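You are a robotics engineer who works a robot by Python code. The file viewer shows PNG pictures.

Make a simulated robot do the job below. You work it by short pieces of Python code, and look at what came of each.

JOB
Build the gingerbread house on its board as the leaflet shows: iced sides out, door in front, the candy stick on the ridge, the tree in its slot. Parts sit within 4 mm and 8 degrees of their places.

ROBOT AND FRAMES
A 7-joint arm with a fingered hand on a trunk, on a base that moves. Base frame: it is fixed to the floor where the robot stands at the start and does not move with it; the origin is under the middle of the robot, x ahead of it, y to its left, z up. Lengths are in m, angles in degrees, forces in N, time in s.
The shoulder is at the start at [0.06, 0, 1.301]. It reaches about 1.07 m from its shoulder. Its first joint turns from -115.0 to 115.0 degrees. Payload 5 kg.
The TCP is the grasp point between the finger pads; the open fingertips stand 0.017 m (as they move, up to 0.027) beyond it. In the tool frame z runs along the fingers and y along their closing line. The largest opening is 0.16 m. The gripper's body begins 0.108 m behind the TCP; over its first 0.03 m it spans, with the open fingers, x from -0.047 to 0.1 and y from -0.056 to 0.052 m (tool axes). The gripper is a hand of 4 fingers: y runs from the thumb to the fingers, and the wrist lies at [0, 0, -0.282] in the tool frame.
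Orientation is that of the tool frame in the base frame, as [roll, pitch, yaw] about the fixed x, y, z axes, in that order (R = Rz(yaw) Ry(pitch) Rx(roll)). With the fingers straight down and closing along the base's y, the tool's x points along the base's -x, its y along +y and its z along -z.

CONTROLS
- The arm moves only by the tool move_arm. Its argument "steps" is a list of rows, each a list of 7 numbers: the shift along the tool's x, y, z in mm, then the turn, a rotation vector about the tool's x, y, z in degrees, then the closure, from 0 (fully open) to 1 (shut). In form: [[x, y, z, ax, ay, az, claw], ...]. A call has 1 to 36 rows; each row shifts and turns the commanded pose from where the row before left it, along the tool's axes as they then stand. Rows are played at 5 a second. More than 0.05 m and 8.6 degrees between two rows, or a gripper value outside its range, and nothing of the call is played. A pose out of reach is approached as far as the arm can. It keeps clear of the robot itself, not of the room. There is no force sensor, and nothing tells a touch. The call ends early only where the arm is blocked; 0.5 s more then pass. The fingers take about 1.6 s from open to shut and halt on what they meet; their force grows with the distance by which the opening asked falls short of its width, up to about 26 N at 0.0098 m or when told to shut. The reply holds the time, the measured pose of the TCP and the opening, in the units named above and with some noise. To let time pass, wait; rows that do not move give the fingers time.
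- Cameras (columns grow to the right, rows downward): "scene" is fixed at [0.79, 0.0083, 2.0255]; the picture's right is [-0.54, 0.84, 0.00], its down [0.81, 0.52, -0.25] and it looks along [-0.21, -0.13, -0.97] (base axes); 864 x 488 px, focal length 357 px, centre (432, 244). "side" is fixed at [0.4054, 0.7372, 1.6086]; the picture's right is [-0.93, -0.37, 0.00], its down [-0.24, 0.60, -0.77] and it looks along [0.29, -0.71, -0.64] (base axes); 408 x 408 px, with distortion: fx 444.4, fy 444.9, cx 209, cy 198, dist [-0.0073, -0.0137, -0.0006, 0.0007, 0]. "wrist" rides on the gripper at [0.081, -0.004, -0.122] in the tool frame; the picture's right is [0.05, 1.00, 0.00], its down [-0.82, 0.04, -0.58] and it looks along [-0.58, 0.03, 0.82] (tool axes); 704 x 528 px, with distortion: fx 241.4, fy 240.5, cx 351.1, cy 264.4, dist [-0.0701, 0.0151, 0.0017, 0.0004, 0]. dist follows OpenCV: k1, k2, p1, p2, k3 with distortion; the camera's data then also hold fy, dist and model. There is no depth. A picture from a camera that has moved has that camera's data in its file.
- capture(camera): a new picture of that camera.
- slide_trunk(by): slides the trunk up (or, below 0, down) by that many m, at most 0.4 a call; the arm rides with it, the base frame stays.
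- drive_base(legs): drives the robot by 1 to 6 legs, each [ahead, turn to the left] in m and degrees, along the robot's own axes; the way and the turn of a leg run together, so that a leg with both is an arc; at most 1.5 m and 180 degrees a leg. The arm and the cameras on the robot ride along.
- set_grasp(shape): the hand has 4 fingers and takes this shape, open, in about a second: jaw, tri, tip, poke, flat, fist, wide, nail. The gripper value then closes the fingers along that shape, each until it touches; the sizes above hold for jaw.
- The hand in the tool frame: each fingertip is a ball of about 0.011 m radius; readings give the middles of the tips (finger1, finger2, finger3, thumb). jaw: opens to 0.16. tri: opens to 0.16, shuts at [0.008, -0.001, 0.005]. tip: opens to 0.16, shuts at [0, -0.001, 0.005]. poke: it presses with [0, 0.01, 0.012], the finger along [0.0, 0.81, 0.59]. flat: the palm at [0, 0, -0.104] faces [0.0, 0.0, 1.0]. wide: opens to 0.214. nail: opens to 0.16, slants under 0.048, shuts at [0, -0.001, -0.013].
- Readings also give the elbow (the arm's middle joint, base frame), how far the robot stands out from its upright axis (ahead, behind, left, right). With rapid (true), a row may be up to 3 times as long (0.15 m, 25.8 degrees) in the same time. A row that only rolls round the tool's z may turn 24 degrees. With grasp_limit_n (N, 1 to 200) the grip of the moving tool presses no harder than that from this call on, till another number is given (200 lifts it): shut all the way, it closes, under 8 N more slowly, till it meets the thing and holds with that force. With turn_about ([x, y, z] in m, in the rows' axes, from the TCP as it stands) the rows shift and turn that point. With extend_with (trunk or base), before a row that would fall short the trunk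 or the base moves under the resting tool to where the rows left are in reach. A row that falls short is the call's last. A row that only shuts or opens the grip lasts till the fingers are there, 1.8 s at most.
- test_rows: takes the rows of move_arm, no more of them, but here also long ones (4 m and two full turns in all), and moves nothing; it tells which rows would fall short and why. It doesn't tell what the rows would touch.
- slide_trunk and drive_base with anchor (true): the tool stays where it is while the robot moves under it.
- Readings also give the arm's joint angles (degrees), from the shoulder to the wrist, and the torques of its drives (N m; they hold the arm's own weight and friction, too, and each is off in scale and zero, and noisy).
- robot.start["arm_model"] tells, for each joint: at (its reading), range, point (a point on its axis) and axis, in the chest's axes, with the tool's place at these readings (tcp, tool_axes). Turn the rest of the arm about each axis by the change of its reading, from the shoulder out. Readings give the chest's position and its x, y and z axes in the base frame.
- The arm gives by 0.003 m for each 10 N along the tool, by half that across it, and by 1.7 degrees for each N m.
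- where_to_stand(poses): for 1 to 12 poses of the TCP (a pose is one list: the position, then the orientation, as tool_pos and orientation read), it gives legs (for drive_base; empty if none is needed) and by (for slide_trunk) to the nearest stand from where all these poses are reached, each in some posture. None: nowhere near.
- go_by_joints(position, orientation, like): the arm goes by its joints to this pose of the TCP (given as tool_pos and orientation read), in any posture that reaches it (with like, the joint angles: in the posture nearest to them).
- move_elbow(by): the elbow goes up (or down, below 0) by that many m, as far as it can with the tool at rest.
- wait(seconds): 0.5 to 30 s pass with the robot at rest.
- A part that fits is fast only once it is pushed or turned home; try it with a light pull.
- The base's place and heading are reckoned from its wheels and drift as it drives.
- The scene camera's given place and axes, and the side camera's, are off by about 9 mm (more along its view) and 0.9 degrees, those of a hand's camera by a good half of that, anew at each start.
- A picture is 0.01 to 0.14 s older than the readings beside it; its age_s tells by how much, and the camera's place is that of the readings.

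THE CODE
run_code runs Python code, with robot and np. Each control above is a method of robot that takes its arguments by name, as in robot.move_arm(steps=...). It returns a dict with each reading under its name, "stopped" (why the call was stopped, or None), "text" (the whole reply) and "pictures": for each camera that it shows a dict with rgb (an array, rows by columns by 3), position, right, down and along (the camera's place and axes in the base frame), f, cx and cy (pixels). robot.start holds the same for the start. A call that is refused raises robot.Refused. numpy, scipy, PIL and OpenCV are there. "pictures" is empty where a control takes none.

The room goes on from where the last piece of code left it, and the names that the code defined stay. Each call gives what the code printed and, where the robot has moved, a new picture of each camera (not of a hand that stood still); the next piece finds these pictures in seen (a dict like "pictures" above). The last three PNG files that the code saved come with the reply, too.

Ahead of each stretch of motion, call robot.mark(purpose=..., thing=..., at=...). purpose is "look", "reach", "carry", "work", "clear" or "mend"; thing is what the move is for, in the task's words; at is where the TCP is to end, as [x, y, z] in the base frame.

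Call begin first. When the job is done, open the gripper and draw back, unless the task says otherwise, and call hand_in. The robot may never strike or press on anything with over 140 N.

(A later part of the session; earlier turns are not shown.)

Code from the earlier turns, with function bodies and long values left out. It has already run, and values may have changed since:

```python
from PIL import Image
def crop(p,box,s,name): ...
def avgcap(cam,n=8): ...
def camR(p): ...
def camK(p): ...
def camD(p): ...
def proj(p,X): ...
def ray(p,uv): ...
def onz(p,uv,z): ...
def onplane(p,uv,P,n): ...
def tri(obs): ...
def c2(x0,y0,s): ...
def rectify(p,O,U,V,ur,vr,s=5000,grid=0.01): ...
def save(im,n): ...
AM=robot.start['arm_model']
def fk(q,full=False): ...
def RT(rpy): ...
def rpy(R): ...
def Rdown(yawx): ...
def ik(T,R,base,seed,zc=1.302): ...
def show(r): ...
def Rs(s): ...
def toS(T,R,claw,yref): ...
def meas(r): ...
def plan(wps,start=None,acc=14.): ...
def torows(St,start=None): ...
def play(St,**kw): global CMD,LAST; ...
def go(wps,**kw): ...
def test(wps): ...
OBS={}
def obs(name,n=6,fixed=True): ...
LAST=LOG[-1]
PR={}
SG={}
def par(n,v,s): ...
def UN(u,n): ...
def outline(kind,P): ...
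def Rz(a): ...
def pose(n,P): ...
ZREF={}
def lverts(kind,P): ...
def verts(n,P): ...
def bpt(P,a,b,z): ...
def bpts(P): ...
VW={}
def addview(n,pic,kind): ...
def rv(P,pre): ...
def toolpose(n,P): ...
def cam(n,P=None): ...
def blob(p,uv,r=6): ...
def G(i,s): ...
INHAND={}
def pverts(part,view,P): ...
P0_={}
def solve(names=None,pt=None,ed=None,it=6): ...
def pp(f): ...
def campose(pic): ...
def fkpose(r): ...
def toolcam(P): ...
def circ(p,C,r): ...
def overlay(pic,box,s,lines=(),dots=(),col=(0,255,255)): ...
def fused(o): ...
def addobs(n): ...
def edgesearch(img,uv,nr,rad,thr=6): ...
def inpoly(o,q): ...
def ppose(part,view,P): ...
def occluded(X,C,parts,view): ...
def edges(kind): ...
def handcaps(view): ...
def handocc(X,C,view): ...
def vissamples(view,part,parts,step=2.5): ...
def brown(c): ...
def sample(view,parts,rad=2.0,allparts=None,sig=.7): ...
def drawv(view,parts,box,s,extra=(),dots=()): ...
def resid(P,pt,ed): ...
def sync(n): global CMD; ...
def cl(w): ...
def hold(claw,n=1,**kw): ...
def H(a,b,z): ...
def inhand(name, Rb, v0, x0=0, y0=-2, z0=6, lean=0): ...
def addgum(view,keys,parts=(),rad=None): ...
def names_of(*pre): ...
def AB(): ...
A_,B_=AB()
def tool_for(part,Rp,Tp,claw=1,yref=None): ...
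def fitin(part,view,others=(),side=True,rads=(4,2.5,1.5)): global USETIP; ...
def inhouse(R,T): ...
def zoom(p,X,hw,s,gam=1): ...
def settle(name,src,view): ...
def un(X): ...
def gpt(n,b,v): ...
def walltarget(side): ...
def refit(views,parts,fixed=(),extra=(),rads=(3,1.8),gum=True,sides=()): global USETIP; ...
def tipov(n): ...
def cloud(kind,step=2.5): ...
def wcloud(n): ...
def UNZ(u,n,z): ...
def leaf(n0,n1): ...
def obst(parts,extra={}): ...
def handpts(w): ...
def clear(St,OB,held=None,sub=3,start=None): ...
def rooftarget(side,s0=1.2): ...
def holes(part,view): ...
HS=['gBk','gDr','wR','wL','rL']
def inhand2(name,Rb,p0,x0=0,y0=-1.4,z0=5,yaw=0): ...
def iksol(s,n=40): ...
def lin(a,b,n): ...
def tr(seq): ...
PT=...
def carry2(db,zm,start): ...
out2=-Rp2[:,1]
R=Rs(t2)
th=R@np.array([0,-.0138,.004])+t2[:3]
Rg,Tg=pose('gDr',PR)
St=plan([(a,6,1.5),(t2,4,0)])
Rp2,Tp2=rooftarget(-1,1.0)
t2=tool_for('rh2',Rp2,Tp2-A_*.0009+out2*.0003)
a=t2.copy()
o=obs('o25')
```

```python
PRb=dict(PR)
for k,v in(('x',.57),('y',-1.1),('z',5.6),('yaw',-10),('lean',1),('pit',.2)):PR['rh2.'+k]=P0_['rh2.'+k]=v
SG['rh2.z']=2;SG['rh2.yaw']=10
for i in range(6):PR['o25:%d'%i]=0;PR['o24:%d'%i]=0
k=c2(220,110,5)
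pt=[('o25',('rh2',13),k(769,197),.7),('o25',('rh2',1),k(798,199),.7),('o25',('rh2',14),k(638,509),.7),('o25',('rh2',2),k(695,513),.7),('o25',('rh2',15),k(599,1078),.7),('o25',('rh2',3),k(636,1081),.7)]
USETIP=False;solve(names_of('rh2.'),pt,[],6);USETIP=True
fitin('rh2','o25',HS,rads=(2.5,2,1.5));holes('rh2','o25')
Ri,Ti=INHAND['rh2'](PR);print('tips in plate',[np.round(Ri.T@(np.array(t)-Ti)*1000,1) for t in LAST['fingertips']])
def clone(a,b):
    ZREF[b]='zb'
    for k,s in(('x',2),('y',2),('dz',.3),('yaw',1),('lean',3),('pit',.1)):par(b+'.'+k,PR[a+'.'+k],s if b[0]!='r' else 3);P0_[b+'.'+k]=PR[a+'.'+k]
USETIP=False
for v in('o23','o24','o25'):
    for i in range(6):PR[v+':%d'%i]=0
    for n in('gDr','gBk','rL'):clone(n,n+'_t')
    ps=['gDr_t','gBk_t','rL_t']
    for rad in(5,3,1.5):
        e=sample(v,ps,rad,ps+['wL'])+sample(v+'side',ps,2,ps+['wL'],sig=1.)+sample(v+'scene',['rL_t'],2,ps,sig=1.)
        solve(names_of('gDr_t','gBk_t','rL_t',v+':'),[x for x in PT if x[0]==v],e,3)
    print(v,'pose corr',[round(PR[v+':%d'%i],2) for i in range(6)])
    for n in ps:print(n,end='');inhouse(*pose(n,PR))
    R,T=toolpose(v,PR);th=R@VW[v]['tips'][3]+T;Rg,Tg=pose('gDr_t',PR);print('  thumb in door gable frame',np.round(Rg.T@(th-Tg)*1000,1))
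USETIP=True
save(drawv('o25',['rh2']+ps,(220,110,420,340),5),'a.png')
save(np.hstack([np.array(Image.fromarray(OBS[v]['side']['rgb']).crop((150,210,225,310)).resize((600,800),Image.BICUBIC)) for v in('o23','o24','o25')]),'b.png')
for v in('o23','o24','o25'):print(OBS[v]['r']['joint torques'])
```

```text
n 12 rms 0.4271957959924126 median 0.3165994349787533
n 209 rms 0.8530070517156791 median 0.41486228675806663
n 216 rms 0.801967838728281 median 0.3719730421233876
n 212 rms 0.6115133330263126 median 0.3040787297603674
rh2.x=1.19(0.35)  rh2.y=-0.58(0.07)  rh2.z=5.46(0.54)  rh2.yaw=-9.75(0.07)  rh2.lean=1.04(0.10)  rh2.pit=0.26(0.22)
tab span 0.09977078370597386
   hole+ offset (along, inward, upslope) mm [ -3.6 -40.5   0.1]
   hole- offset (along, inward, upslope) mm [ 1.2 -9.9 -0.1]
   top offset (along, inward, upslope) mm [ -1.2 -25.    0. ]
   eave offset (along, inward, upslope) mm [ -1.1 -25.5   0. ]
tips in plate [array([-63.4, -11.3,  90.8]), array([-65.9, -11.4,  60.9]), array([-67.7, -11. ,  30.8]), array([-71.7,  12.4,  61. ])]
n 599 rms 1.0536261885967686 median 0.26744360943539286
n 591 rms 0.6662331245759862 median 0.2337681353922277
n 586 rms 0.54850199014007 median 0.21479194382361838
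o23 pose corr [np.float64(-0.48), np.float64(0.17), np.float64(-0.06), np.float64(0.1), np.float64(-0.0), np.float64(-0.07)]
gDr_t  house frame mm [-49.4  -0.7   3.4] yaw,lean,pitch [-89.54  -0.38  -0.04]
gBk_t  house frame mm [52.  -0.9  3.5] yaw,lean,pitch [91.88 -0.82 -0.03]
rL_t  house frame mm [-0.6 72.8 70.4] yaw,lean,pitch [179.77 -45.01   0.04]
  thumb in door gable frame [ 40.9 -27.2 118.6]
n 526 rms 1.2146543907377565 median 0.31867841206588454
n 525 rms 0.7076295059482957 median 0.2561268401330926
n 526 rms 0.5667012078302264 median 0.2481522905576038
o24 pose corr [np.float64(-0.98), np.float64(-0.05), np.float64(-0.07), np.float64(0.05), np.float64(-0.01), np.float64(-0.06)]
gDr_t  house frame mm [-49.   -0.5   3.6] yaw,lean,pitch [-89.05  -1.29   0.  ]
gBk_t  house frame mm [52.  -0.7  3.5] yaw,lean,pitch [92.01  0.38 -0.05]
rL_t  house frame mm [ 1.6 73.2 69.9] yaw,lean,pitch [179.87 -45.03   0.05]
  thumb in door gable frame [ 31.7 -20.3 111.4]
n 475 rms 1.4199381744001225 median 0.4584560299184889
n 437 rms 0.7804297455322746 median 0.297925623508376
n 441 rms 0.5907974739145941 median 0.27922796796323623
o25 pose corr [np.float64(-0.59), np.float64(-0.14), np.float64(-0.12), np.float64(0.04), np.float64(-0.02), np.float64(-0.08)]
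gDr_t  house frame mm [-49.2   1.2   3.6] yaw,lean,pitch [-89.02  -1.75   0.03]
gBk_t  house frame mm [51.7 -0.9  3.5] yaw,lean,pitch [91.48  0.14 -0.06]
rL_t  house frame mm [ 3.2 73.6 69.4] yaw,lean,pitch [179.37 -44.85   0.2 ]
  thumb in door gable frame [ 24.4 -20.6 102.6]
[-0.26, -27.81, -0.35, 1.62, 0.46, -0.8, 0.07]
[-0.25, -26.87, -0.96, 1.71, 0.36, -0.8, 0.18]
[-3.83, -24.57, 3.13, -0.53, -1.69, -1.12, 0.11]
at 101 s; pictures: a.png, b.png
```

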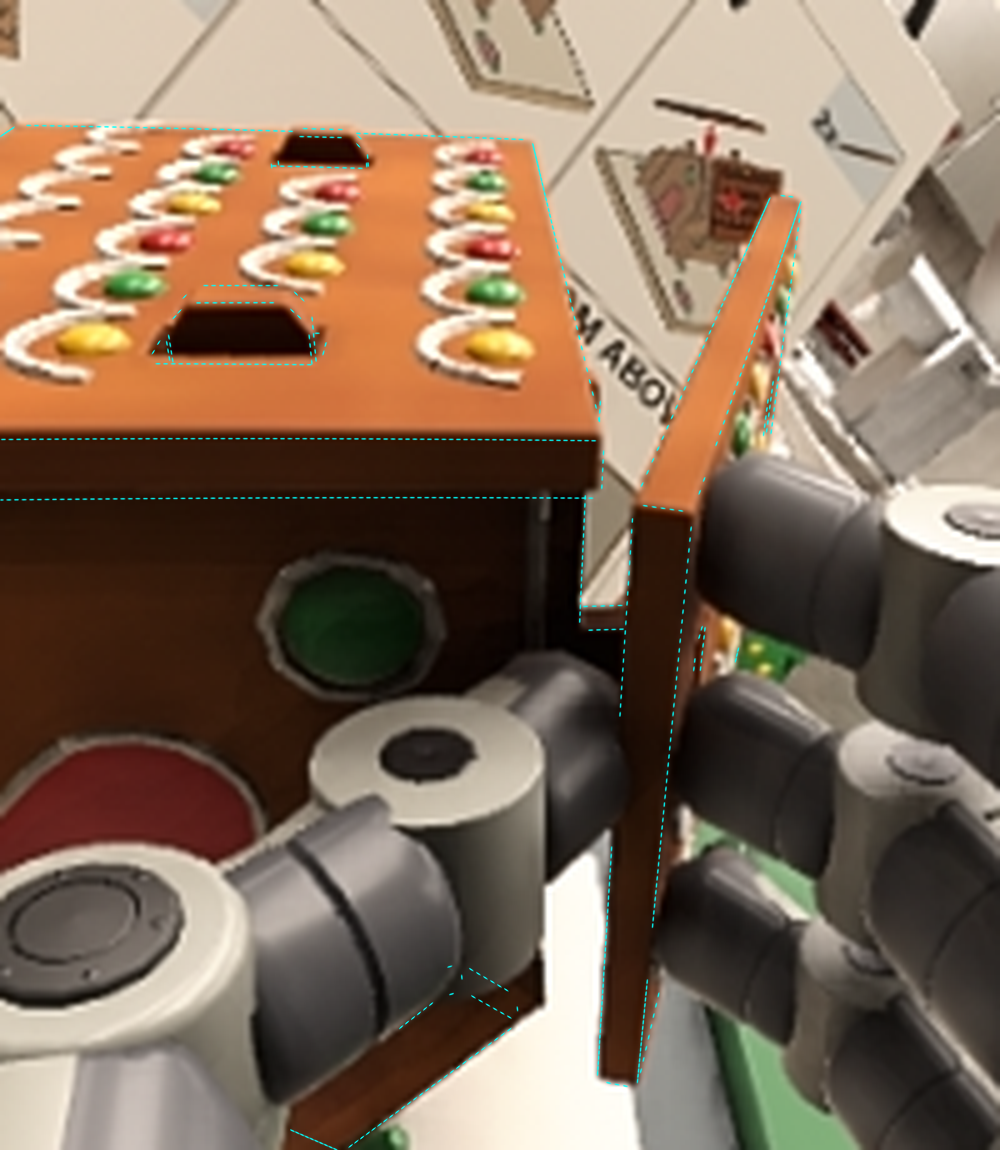

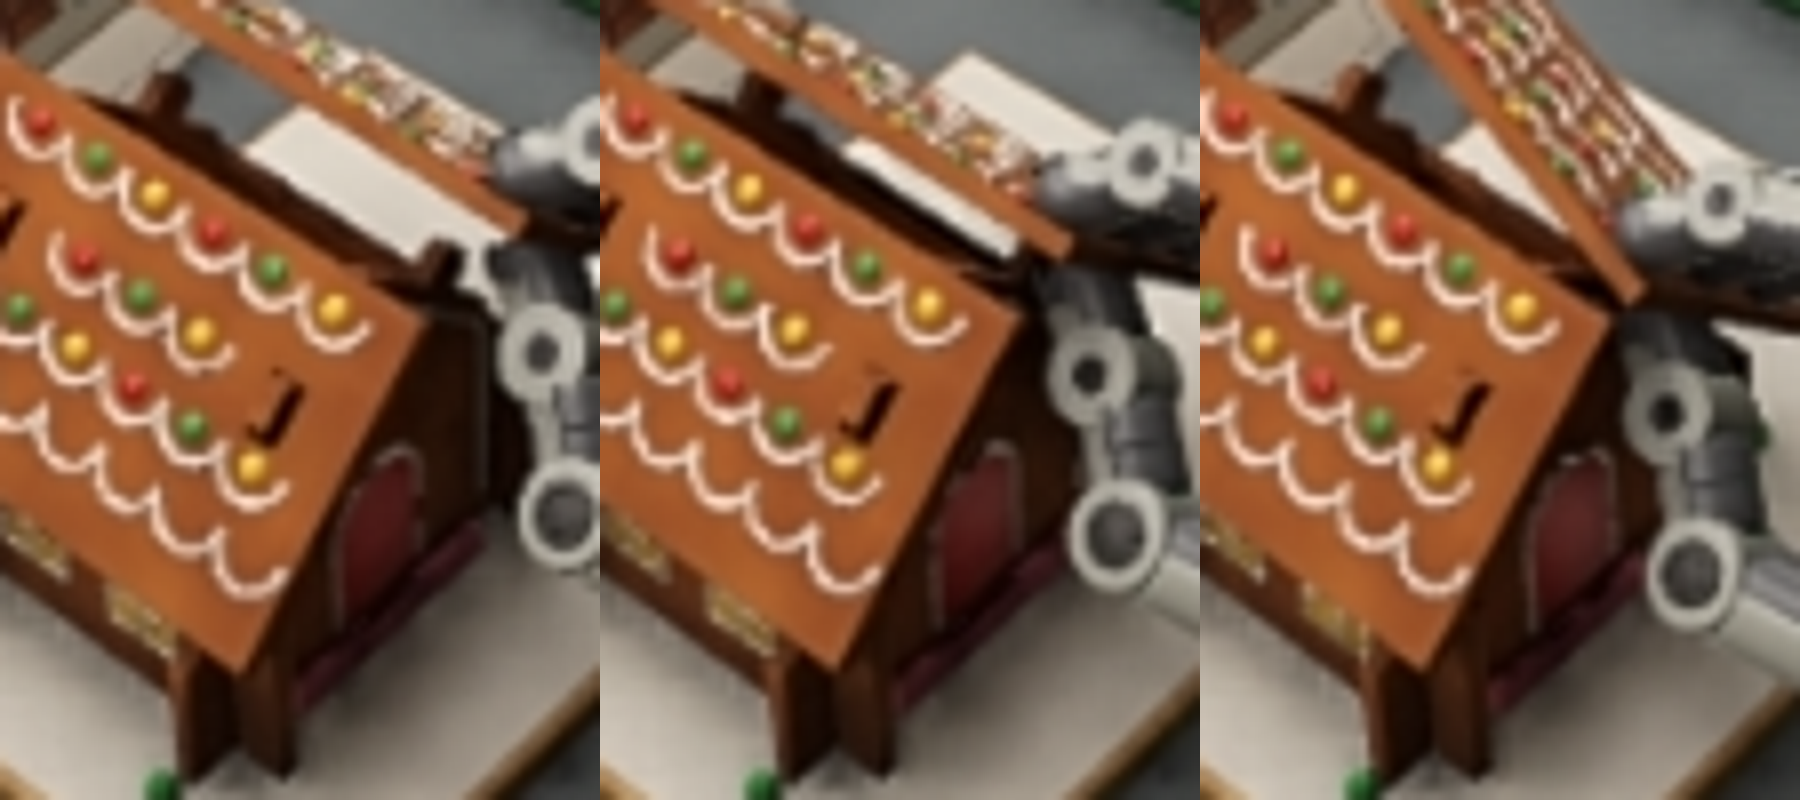

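```python
for k,v in(('x',.57),('y',-1.1),('z',5.6),('yaw',7.8),('lean',1.07),('pit',.25)):PR['rh2.'+k]=P0_['rh2.'+k]=v
SG['rh2.z']=1;SG['rh2.yaw']=5
PIV=np.array([-PR['rl']+8.0,0,62])/1000
def rpose(Rp,Tp,lift,phi,shift,ups=0):
    """tool pose with the pinch 'lift' mm off the seat, far end tipped down by phi, shifted along the ridge"""
    pv=Tp+Rp@PIV+Rp@np.array([shift,-lift,ups])/1000;R=Rp@Rz(phi)
    return tool_for('rh2',R,pv-R@PIV,yref=335)
Rp2,Tp2=rooftarget(-1,1.0)
b1=rpose(Rp2,Tp2,16,0,-2.5);b2=rpose(Rp2,Tp2,38,10,-1.5)
robot.mark(purpose='mend',thing='right roof panel',at=list(b2[:3]))
St=plan([(b1,4,3),(b2,10,0)]);print(tr(St))
play(St);o=obs('o26');addobs('o26');addgum('o26',['t1','t2'])
fitin('rh2','o26',HS,rads=(8,5,3,2,1.5))
Ri,Ti=INHAND['rh2'](PR);print('tips in plate',[np.round(Ri.T@(np.array(t)-Ti)*1000,1) for t in LAST['fingertips']])
save(drawv('o26',['rh2']+HS,(200,110,420,340),5),'a.png');save(drawv('o26side',['rh2']+HS,(125,195,245,320),8),'b.png')
```

```text
tab span 0.09977078370597386
OK
stopped None t 103.6 pos [0.6359, 0.1128, 0.9553] ori [96.5, -43.4, 65.7] w 0.002
 q [-33.8, 76.4, 11.0, 126.5, 110.3, -135.2, 107.7] tq [-1.43, -25.1, -0.14, 1.55, 0.48, -0.86, 0.2] chest [0.13, -0.0014, 1.2976] base [0.1307, 0.0002, 0.2]
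 tips [[0.0299, 0.0119, 0.006], [-0.0001, 0.011, 0.0056], [-0.0298, 0.0107, 0.0061], [0.0002, -0.014, 0.0039]]
 rows 10 cmd [  0.6333   0.1141   0.9552 344.4615 -45.9834  84.1601   1.    ] 
 meas-cmd mm/deg [ 2.58 -1.25  0.1   0.65 -0.23 -0.99]
Traceback (most recent call last):
  File "code16", line 6, in addobs
    o=OBS[n];T,R=fused(o);VW[n]={'pic':o['w'],'kind':'w','Rt':R,'Tt':T,'tips':np.array(o['r']['fingertips'])}
                 ~~~~~^^^
  File "code16", line 3, in fused
    L=[campose(o['w']),(np.array(o['r']['tool_pos']),RT(o['r']['orientation'])),fkpose(o['r'])]
                                                                                ~~~~~~^^^^^^^^
  File "code14", line 5, in fkpose
    T,R=fk(np.array(r['joint angles']));Rc=np.array(r['chest axes']).T;return Rc@T+r['chest position'],Rc@R
        ~~^^^^^^^^^^^^^^^^^^^^^^^^^^^^^
  File "code5", line 12, in fk
    P.append(R@pt[i]+t)
             ~^~~~~~
ValueError: setting an array element with a sequence. The requested array has an inhomogeneous shape after 1 dimensions. The detected shape was (4,) + inhomogeneous part.
at 104 s; pictures: scene, wrist, side
```

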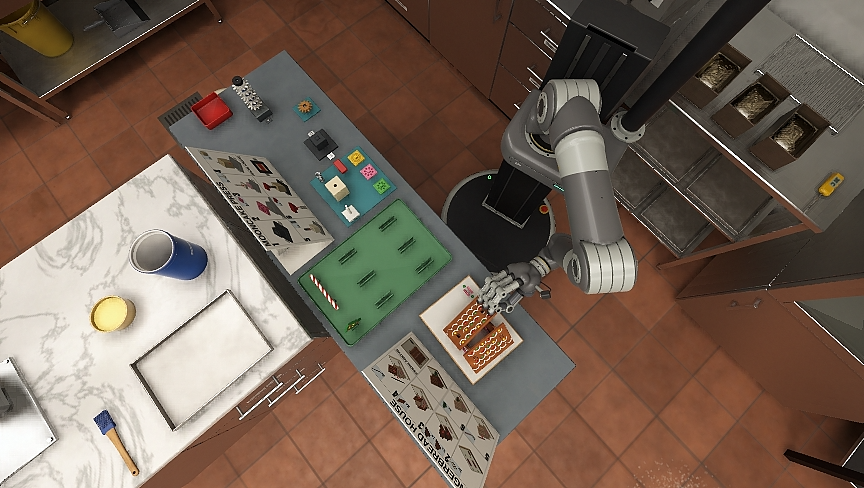

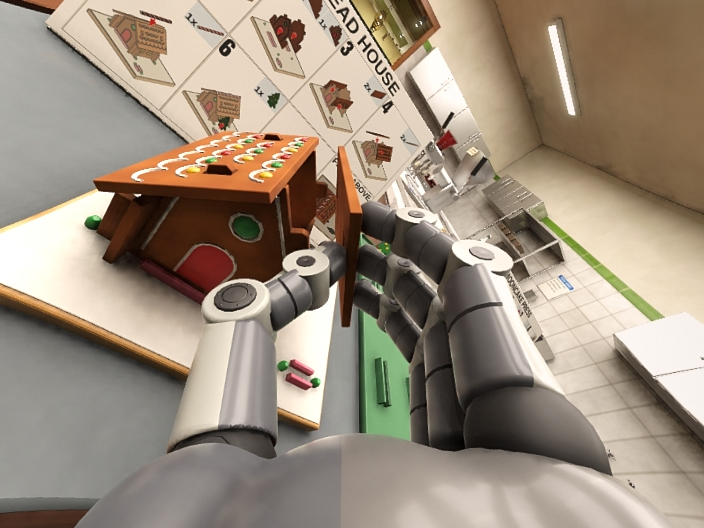

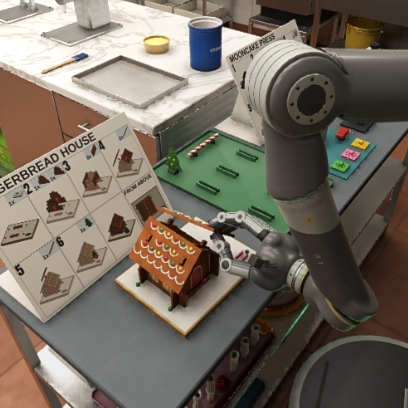

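```python
pt=np.array(AM['point'])
addobs('o26');addgum('o26',['t1','t2'])
fitin('rh2','o26',HS,rads=(8,5,3,2,1.5))
Ri,Ti=INHAND['rh2'](PR);print('tips in plate',[np.round(Ri.T@(np.array(t)-Ti)*1000,1) for t in LAST['fingertips']])
def housefit(v,extra=('rh2',),rads=(4,2.5,1.5)):
    global USETIP
    USETIP=False;ps=['gDr','gBk','rL']
    for n in ps:
        for k,s in(('x',1),('y',1),('dz',.3),('yaw',.5),('lean',2),('pit',.1)):
            P0_[n+'.'+k]=PR[n+'.'+k];SG[n+'.'+k]=s if n!='rL' else 2
    for rad in rads:
        al=ps+['wL','wR']+list(extra)
        e=sample(v,ps+['wL']+list(extra),rad,al)+sample(v+'side',ps+list(extra),min(rad,2),al,sig=1.)+sample(v+'scene',['rL']+list(extra),min(rad,2),al,sig=1.)
        solve(names_of('gDr.','gBk.','rL.',v+':',*[x+'.' for x in extra]),[x for x in PT if x[0]==v],e,3)
    USETIP=True;print(v,'pose corr',np.round([PR[v+':%d'%i] for i in range(6)],2))
    for n in ps:print(n,end='');inhouse(*pose(n,PR))
    Rb=Rz(PR['byaw'])
    for n in('gBk','gDr'):print('  right tab top',n,np.round(Rb.T@(gpt(n,-36.5,115.3)-H(0,0,0))*1000,1))
    for x in extra:
        pp(lambda k:k.startswith(x+'.'));R,T=ppose(x,v,PR)
        for u in(50,-50):print('  hole underside',np.round(Rb.T@(R@np.array([u,3.2,60])/1000+T-H(0,0,0))*1000,1))
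        holes(x,v)
housefit('o26')
save(drawv('o26',['rh2']+HS,(200,110,420,340),5),'a.png');save(drawv('o26side',['rh2']+HS,(125,195,245,320),8),'b.png')
```

```text
o26 t1 [-0.3 -1.2]; o26 t2 [ 0.4 -1.9]; 
n 224 rms 3.07334774671437 median 1.6686668985781337
n 213 rms 2.137395173525543 median 0.847833080149056
n 216 rms 1.3957191351650236 median 0.5757433838311901
n 230 rms 0.7725319319440106 median 0.35042382028424296
n 232 rms 0.6201954382100613 median 0.320682671926521
rh2.x=0.53(0.34)  rh2.y=-0.67(0.07)  rh2.z=5.90(0.51)  rh2.yaw=5.41(0.06)  rh2.lean=1.37(0.09)  rh2.pit=-0.20(0.21)
tips in plate [array([-66.8, -12. ,  91.6]), array([-69.3, -11.6,  61.7]), array([-71. , -11.9,  32. ]), array([-68.7,  13.5,  61.5])]
n 901 rms 1.1773505660991572 median 0.3535481023559319
n 973 rms 0.6707795191001669 median 0.2639810219365372
n 961 rms 0.5026124504180522 median 0.23912015126770347
o26 pose corr [-1.57 -0.57  0.    0.    0.02  0.06]
gDr  house frame mm [-49.2   0.2   3. ] yaw,lean,pitch [-88.97  -1.09  -0.05]
gBk  house frame mm [50.5 -1.1  3.4] yaw,lean,pitch [91.34  0.47 -0.09]
rL  house frame mm [ 1.4 73.2 69.7] yaw,lean,pitch [178.93 -44.99  -0.2 ]
  right tab top gBk [ 52.3 -37.8 118.7]
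  right tab top gDr [-46.4 -36.2 118.4]
rh2.x=1.08(0.29)  rh2.y=-0.74(0.07)  rh2.z=5.10(0.43)  rh2.yaw=5.42(0.06)  rh2.lean=1.31(0.09)  rh2.pit=-0.26(0.20)
  hole underside [ 49.3 -45.  126.3]
  hole underside [-49.8 -54.3 136.1]
tab span 0.09869081234556998
   hole+ offset (along, inward, upslope) mm [ -3.1 -22.7   0.4]
   hole- offset (along, inward, upslope) mm [ -2.  -37.4  -0.4]
   top offset (along, inward, upslope) mm [ -2.9 -30.1   0. ]
   eave offset (along, inward, upslope) mm [ -2.1 -30.    0. ]
at 104 s; pictures: a.png, b.png
```

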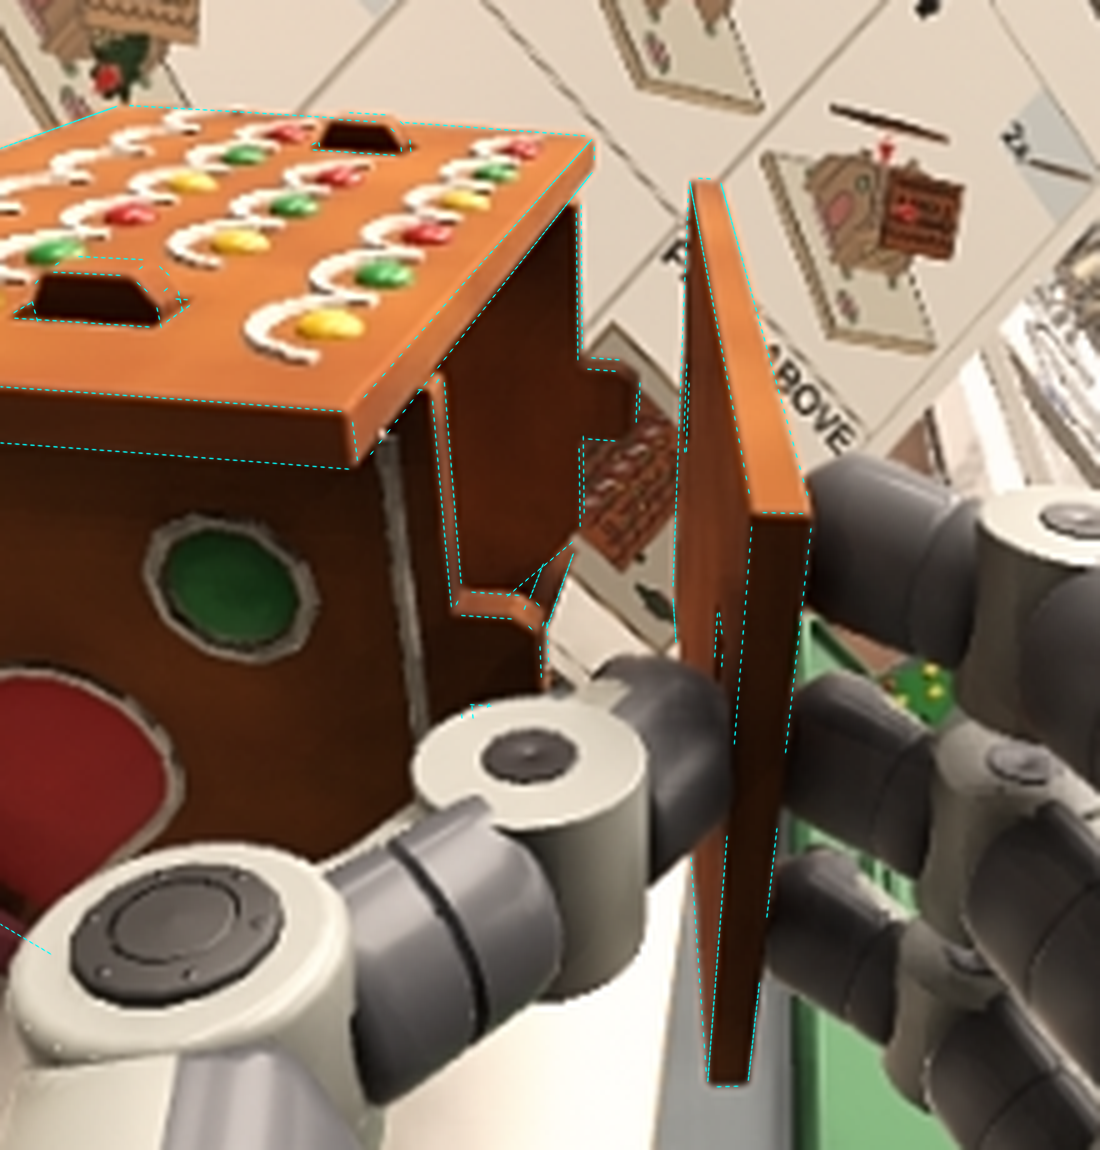

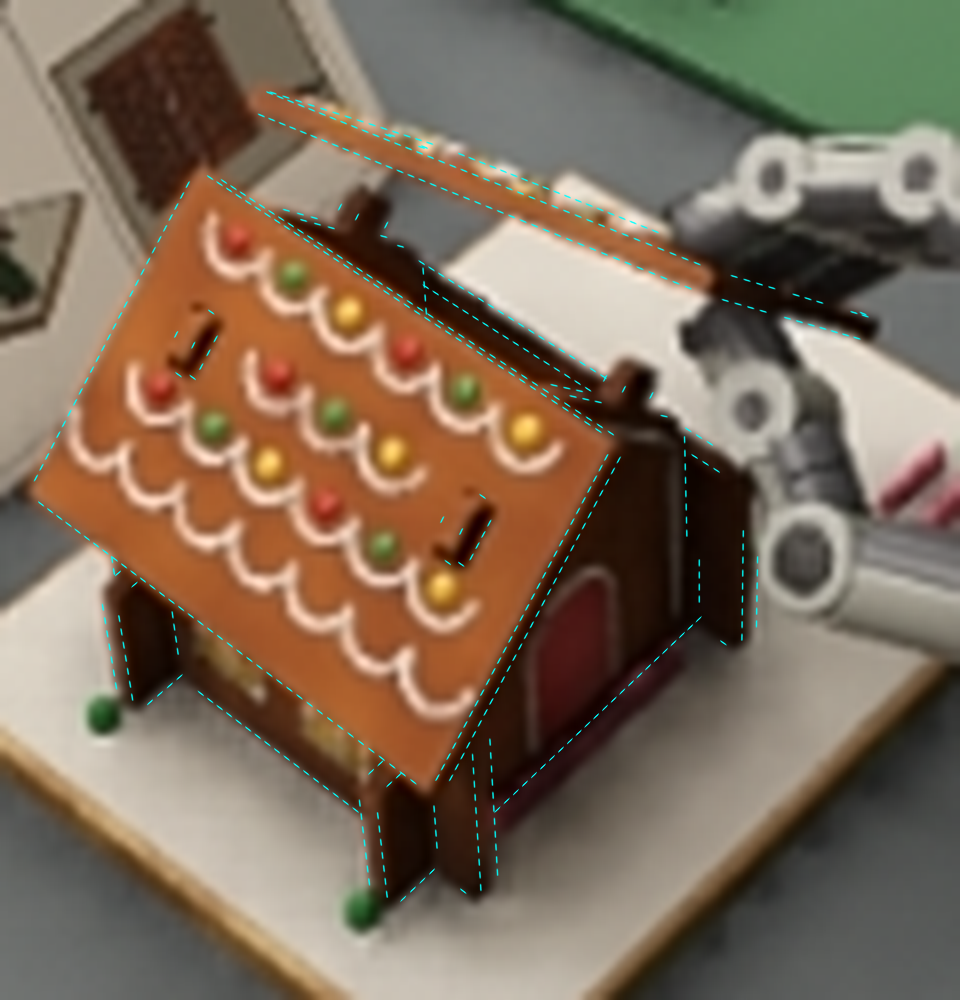

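```python
def rp2(theta,delta,hf,e,s0=1.0):
    Rp,Tp=RT2;y0=PR['rh2.yaw'];PR['rh2.yaw']=YAWN-delta
    far=Tp+Rp@np.array([SPAN/2+e,-hf,60])/1000;R=Rp@Rz(theta);T=far-R@np.array([49.87,0,60])/1000
    s=tool_for('rh2',R,T,yref=340);PR['rh2.yaw']=y0;return s
def setroof():
    global RT2,SPAN
    RT2=rooftarget(-1,1.0);SPAN=np.linalg.norm(gpt('gBk',-33,112)-gpt('gDr',-33,112))*1000
setroof();YAWN=PR['rh2.yaw'];sync('o26')
s1=rp2(10,0,15.5,.3);print(s1,SPAN)
robot.mark(purpose='carry',thing='right roof panel',at=list(rp2(0,12.5,0,.5)[:3]))
go([(s1,4,0)]);o=obs('o27');addobs('o27');addgum('o27',['t1','t2'])
housefit('o27',rads=(2.5,1.5))
save(drawv('o27',['rh2']+HS,(200,110,420,340),5),'a.png');save(drawv('o27side',['rh2']+HS,(145,195,245,275),12),'b.png')
```

```text
tab span 0.09869081234556998
sync [  0.635    0.1125   0.9561 345.174  -46.1915  83.205    1.    ]
[  0.6386   0.1139   0.953  347.4272 -46.1433  81.1797   1.    ] 98.66178854605513
stopped None t 104.7 pos [0.6395, 0.1152, 0.9532] ori [98.2, -43.4, 65.6] w 0.0023
 q [-32.5, 76.2, 11.4, 127.0, 107.7, -134.7, 106.7] tq [-0.9, -25.58, 0.32, 1.8, 0.4, -0.9, 0.16] chest [0.1298, -0.0012, 1.2976] base [0.1307, 0.0002, 0.2]
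 tips [[0.03, 0.0125, 0.0062], [-0.0001, 0.011, 0.0056], [-0.0298, 0.0107, 0.0061], [0.0002, -0.014, 0.0039]]
 rows 3 cmd [  0.6386   0.1139   0.953  347.4272 -46.1433  81.1797   1.    ] 
 meas-cmd mm/deg [0.91 1.33 0.22 0.02 0.16 0.24]
o27 t1 [ 0.2 -1.4]; o27 t2 [ 0.8 -1.9]; 
n 917 rms 0.8405132865710107 median 0.3137582744893811
n 904 rms 0.5560177278324874 median 0.2618493476502539
o27 pose corr [-0.97 -0.4  -0.32  0.05  0.04 -0.06]
gDr  house frame mm [-48.8   0.3   2.9] yaw,lean,pitch [-88.91  -0.6   -0.08]
gBk  house frame mm [50.7 -1.4  3.3] yaw,lean,pitch [91.42  0.25 -0.09]
rL  house frame mm [ 1.  73.4 69.5] yaw,lean,pitch [178.85 -44.93  -0.11]
  right tab top gBk [ 52.1 -38.  118.5]
  right tab top gDr [-46.9 -36.  118.3]
rh2.x=1.36(0.32)  rh2.y=-0.70(0.07)  rh2.z=3.94(0.46)  rh2.yaw=6.05(0.09)  rh2.lean=1.47(0.11)  rh2.pit=-0.62(0.29)
  hole underside [ 49.7 -39.  120.5]
  hole underside [-48.8 -51.1 132.8]
tab span 0.09901565659439432
   hole+ offset (along, inward, upslope) mm [ -2.5 -14.2   0.8]
   hole- offset (along, inward, upslope) mm [ -0.7 -32.9  -0.5]
   top offset (along, inward, upslope) mm [ -2.  -23.9   0.1]
   eave offset (along, inward, upslope) mm [ -0.9 -23.    0.2]
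at 105 s; pictures: scene, wrist, side, a.png, b.png
```

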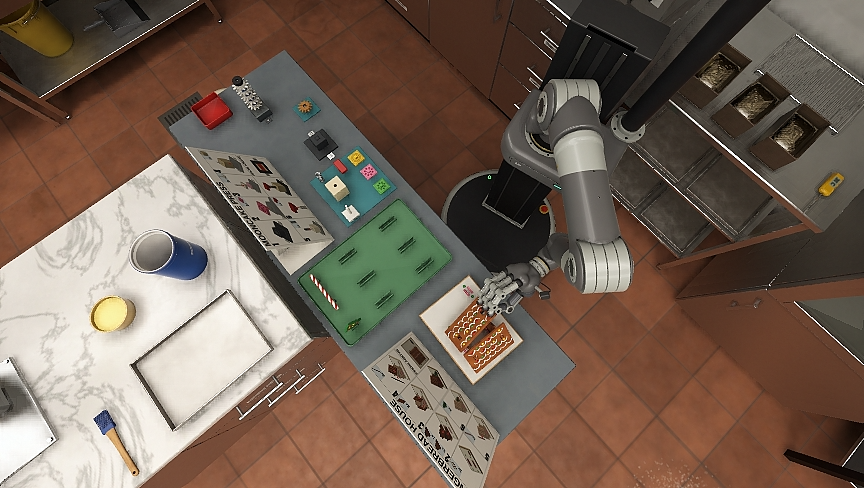

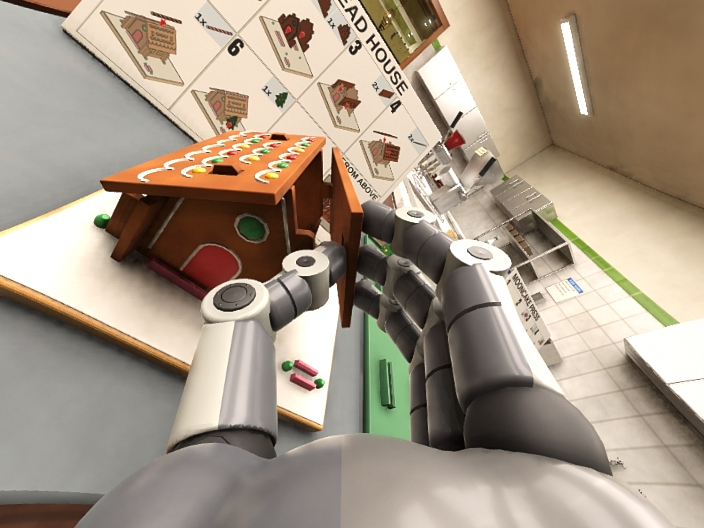

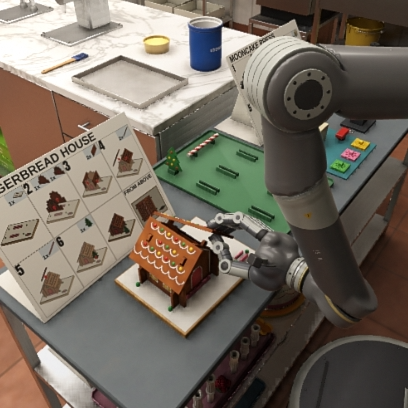

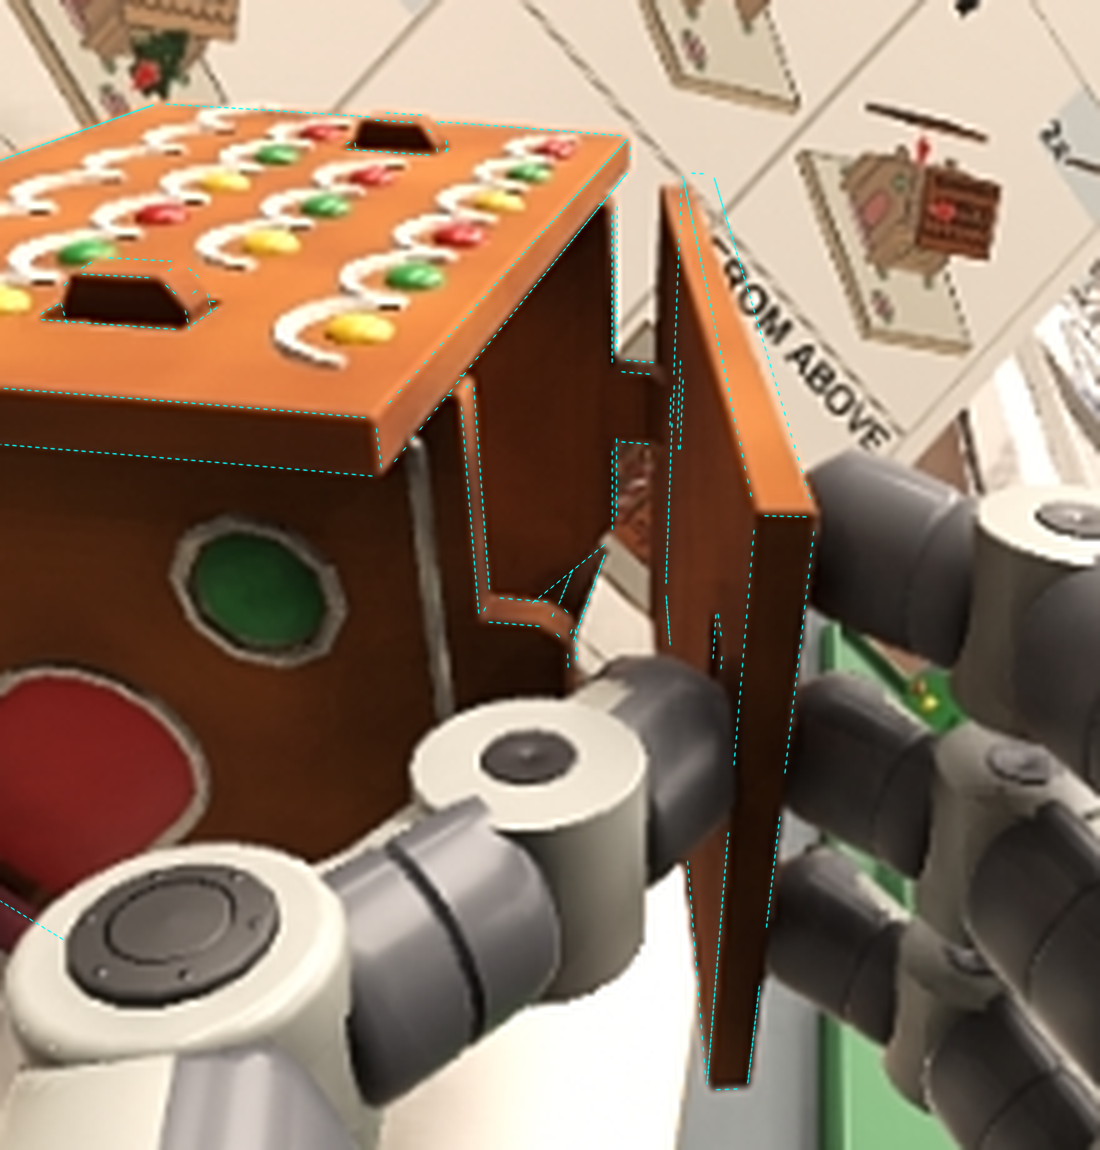

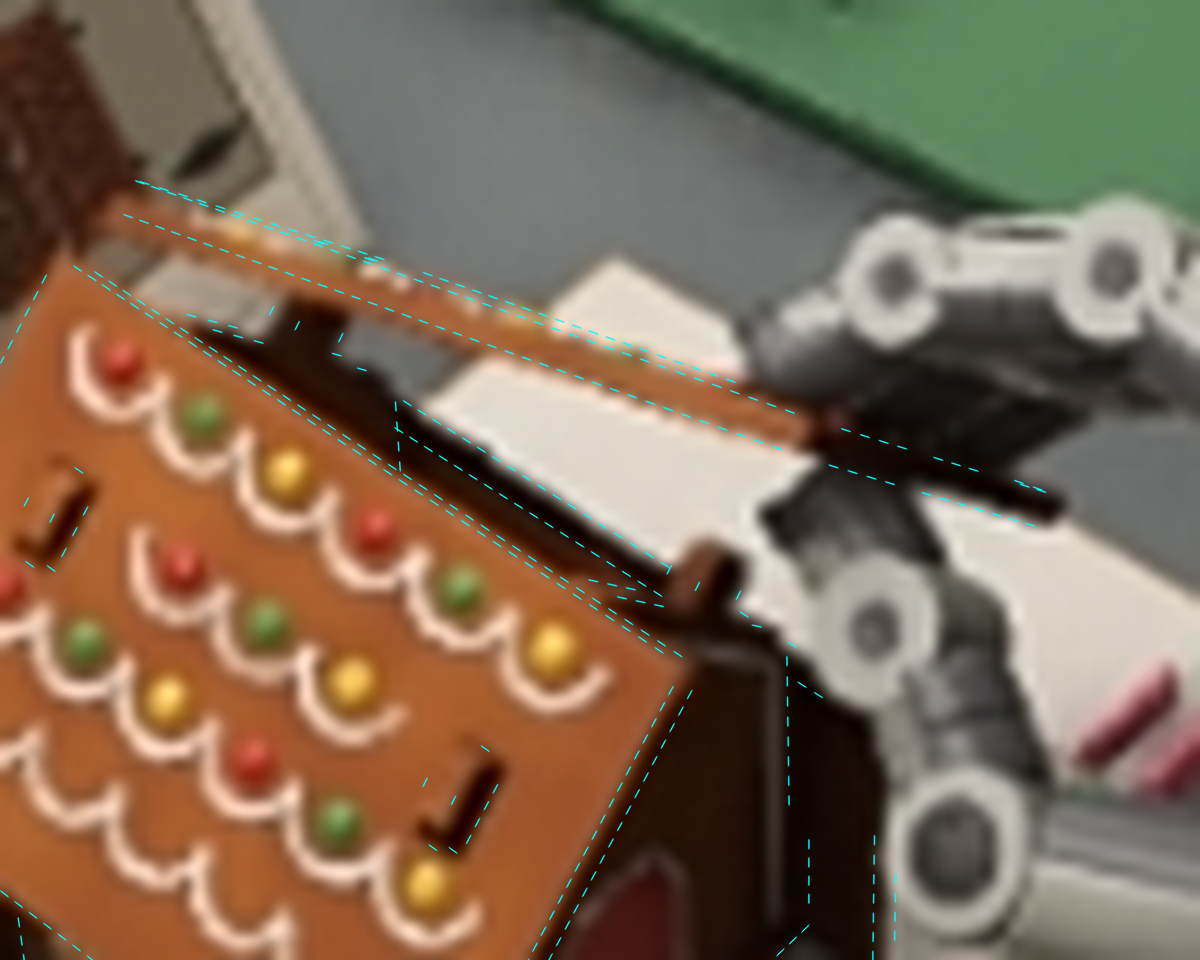

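```python
for k,v in(('x',.6),('y',-1.0),('z',5.6),('yaw',7.8),('lean',1.2),('pit',.1)):PR['rh2.'+k]=P0_['rh2.'+k]=v
SG['rh2.z']=.5
housefit('o27',rads=(3,2,1.5))
save(drawv('o27',['rh2']+HS,(290,130,380,270),9),'a.png');save(drawv('o27side',['rh2']+HS,(145,195,245,275),12),'b.png')
```

```text
n 956 rms 0.6323067117945795 median 0.22481049331464448
n 949 rms 0.5262539970524993 median 0.2175836130847669
n 938 rms 0.44474157961804994 median 0.20636531769404282
o27 pose corr [-1.3  -0.37 -0.31  0.03  0.01 -0.03]
gDr  house frame mm [-48.9   0.2   2.8] yaw,lean,pitch [-88.82  -0.59  -0.1 ]
gBk  house frame mm [50.9 -1.5  3.2] yaw,lean,pitch [91.48  0.16 -0.09]
rL  house frame mm [ 0.7 73.4 69.4] yaw,lean,pitch [178.92 -44.92  -0.04]
  right tab top gBk [ 52.2 -38.1 118.4]
  right tab top gDr [-46.9 -36.  118.2]
rh2.x=0.83(0.26)  rh2.y=-0.65(0.07)  rh2.z=5.41(0.35)  rh2.yaw=7.87(0.07)  rh2.lean=1.41(0.10)  rh2.pit=0.27(0.19)
  hole underside [ 49.9 -38.2 116.1]
  hole underside [-48.  -51.4 131.7]
tab span 0.09914654273857397
   hole+ offset (along, inward, upslope) mm [ -2.3 -10.6  -1.6]
   hole- offset (along, inward, upslope) mm [  0.1 -32.4  -1.4]
   top offset (along, inward, upslope) mm [ -0.9 -21.7  -1.5]
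   eave offset (along, inward, upslope) mm [ -1.3 -21.2  -1.5]
at 105 s; pictures: a.png, b.png
```

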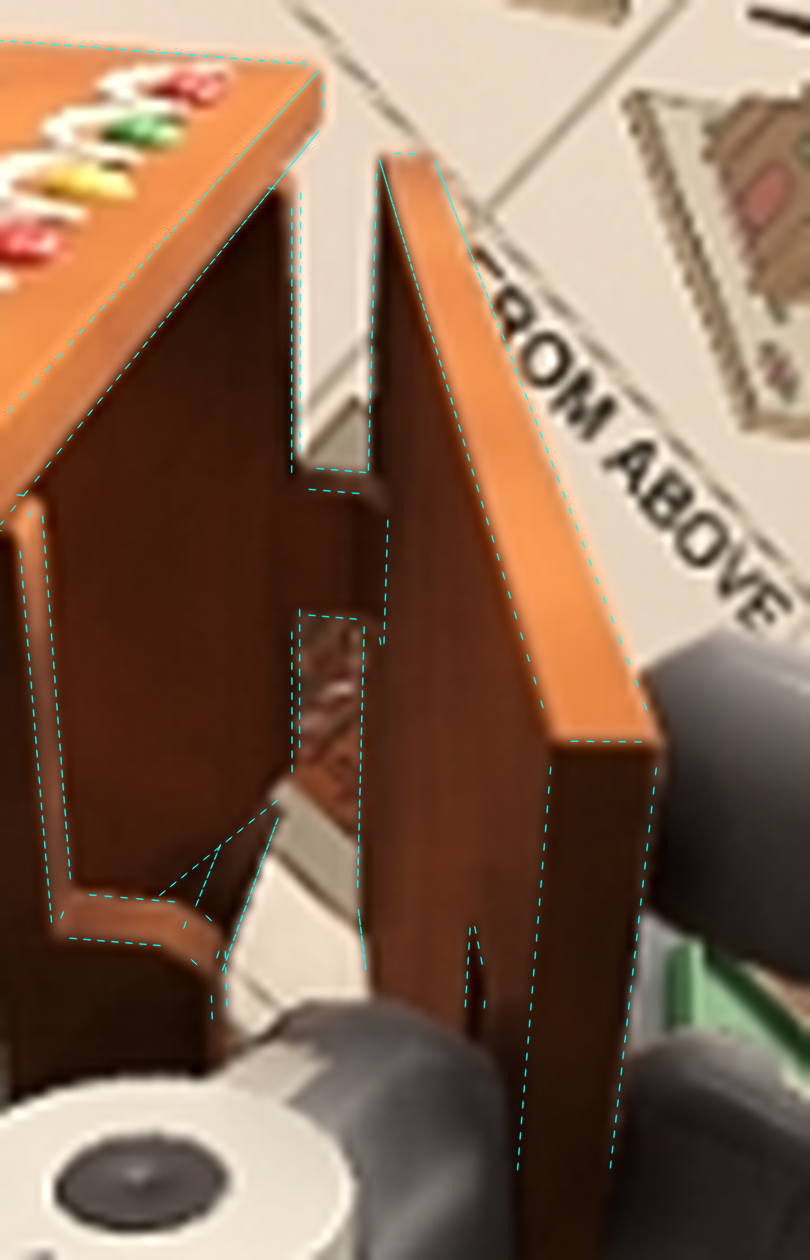

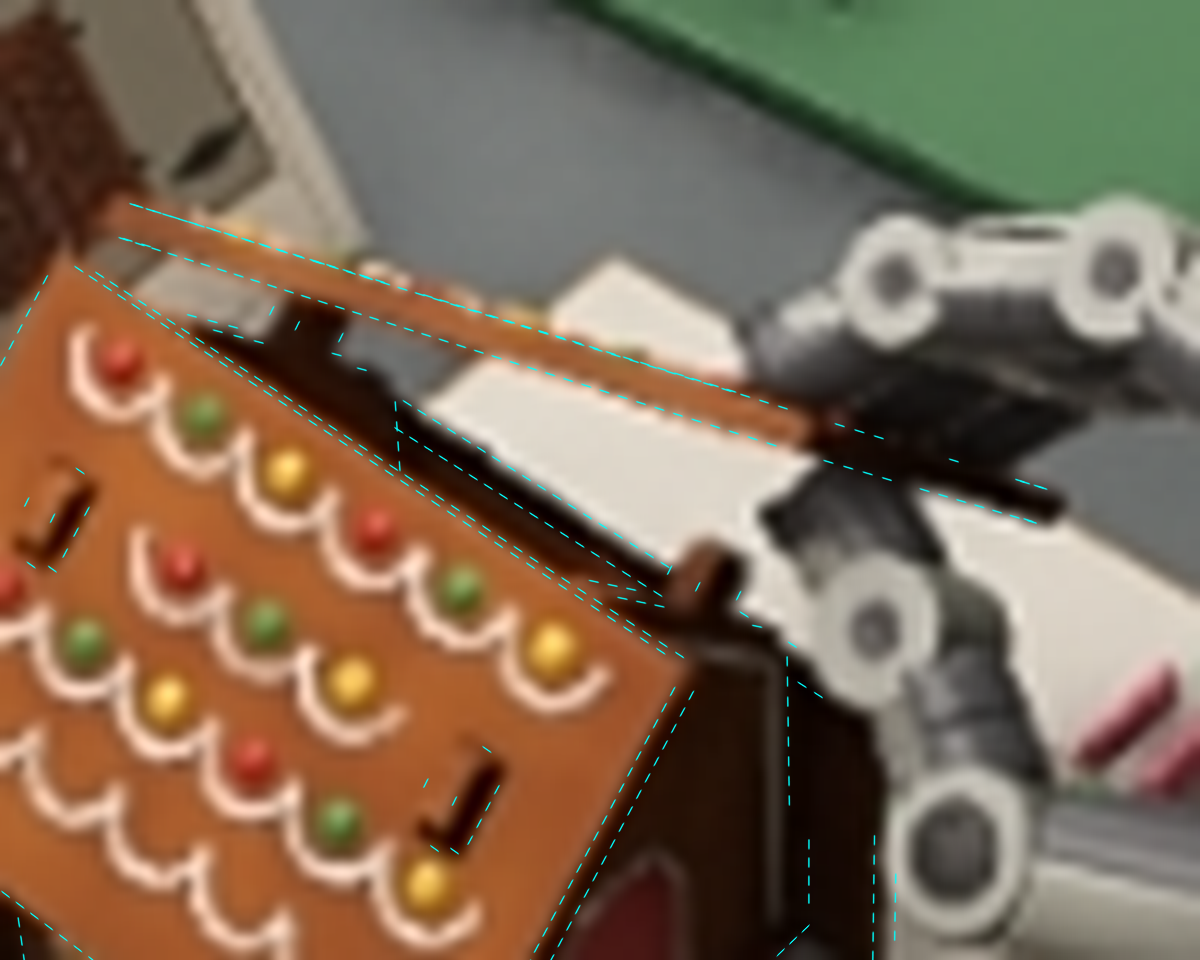

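```python
setroof();YAWN=PR['rh2.yaw'];sync('o27')
s2=rp2(12.5,0,8,-.5);s3=rp2(12.5,0,.3,-.5);s4=rp2(7.8,4.7,0,-.3)
St=plan([(s2,3,1),(s3,4,2),(s4,4,0)]);print(tr(St))
play(St);o=obs('o28');addobs('o28');addgum('o28',['t1','t2'])
PR['rh2.yaw']=P0_['rh2.yaw']=YAWN-4.7
housefit('o28',rads=(4,2.5,1.5))
save(drawv('o28',['rh2']+HS,(280,120,400,280),8),'a.png');save(drawv('o28side',['rh2']+HS,(145,195,245,275),12),'b.png')
```

```text
tab span 0.09914654273857397
sync [  0.6377   0.1142   0.9529 347.329  -45.8999  81.4749   1.    ]
OK
stopped None t 106.1 pos [0.6426, 0.1278, 0.9365] ori [97.7, -42.8, 65.8] w 0.002
 q [-32.7, 79.0, 12.5, 122.7, 108.1, -135.4, 104.7] tq [-1.01, -27.24, 0.89, 1.71, 0.3, -0.84, 0.12] chest [0.13, -0.0009, 1.3015] base [0.1307, 0.0002, 0.2]
 tips [[0.03, 0.0125, 0.0062], [-0.0001, 0.011, 0.0056], [-0.0298, 0.0107, 0.0061], [0.0002, -0.014, 0.0039]]
 rows 6 cmd [  0.6418   0.1282   0.9388 347.1989 -46.2062  81.6308   1.    ] 
 meas-cmd mm/deg [ 0.82 -0.43 -2.28 -0.14 -0.44  0.14]
o28 t1 [-0.1 -1.3]; o28 t2 [ 0.6 -1.9]; 
n 866 rms 1.002570996560385 median 0.2899954552536378
n 907 rms 0.6592571981220015 median 0.2809739174046478
n 874 rms 0.4755857331273612 median 0.23817398779365856
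o28 pose corr [-1.23 -0.62 -0.2   0.02  0.04 -0.  ]
gDr  house frame mm [-48.9   0.1   2.6] yaw,lean,pitch [-88.88  -0.98  -0.05]
gBk  house frame mm [51.2 -1.8  3.2] yaw,lean,pitch [91.22 -0.58 -0.12]
rL  house frame mm [ 1.9 73.1 69.1] yaw,lean,pitch [179.   -44.94   0.12]
  right tab top gBk [ 50.8 -38.6 118.4]
  right tab top gDr [-46.2 -36.2 118. ]
rh2.x=0.90(0.29)  rh2.y=-0.74(0.07)  rh2.z=5.35(0.35)  rh2.yaw=2.76(0.09)  rh2.lean=1.53(0.09)  rh2.pit=-0.05(0.22)
  hole underside [ 51.4 -30.5 109.2]
  hole underside [-47.9 -37.9 117.8]
tab span 0.09720854713218051
   hole+ offset (along, inward, upslope) mm [-0.7 -0.1 -0.6]
   hole- offset (along, inward, upslope) mm [  0.2 -12.9  -1.5]
   top offset (along, inward, upslope) mm [-0.6 -6.4 -1. ]
   eave offset (along, inward, upslope) mm [ 0.3 -6.6 -1. ]
at 106 s; pictures: scene, wrist, side, a.png, b.png
```

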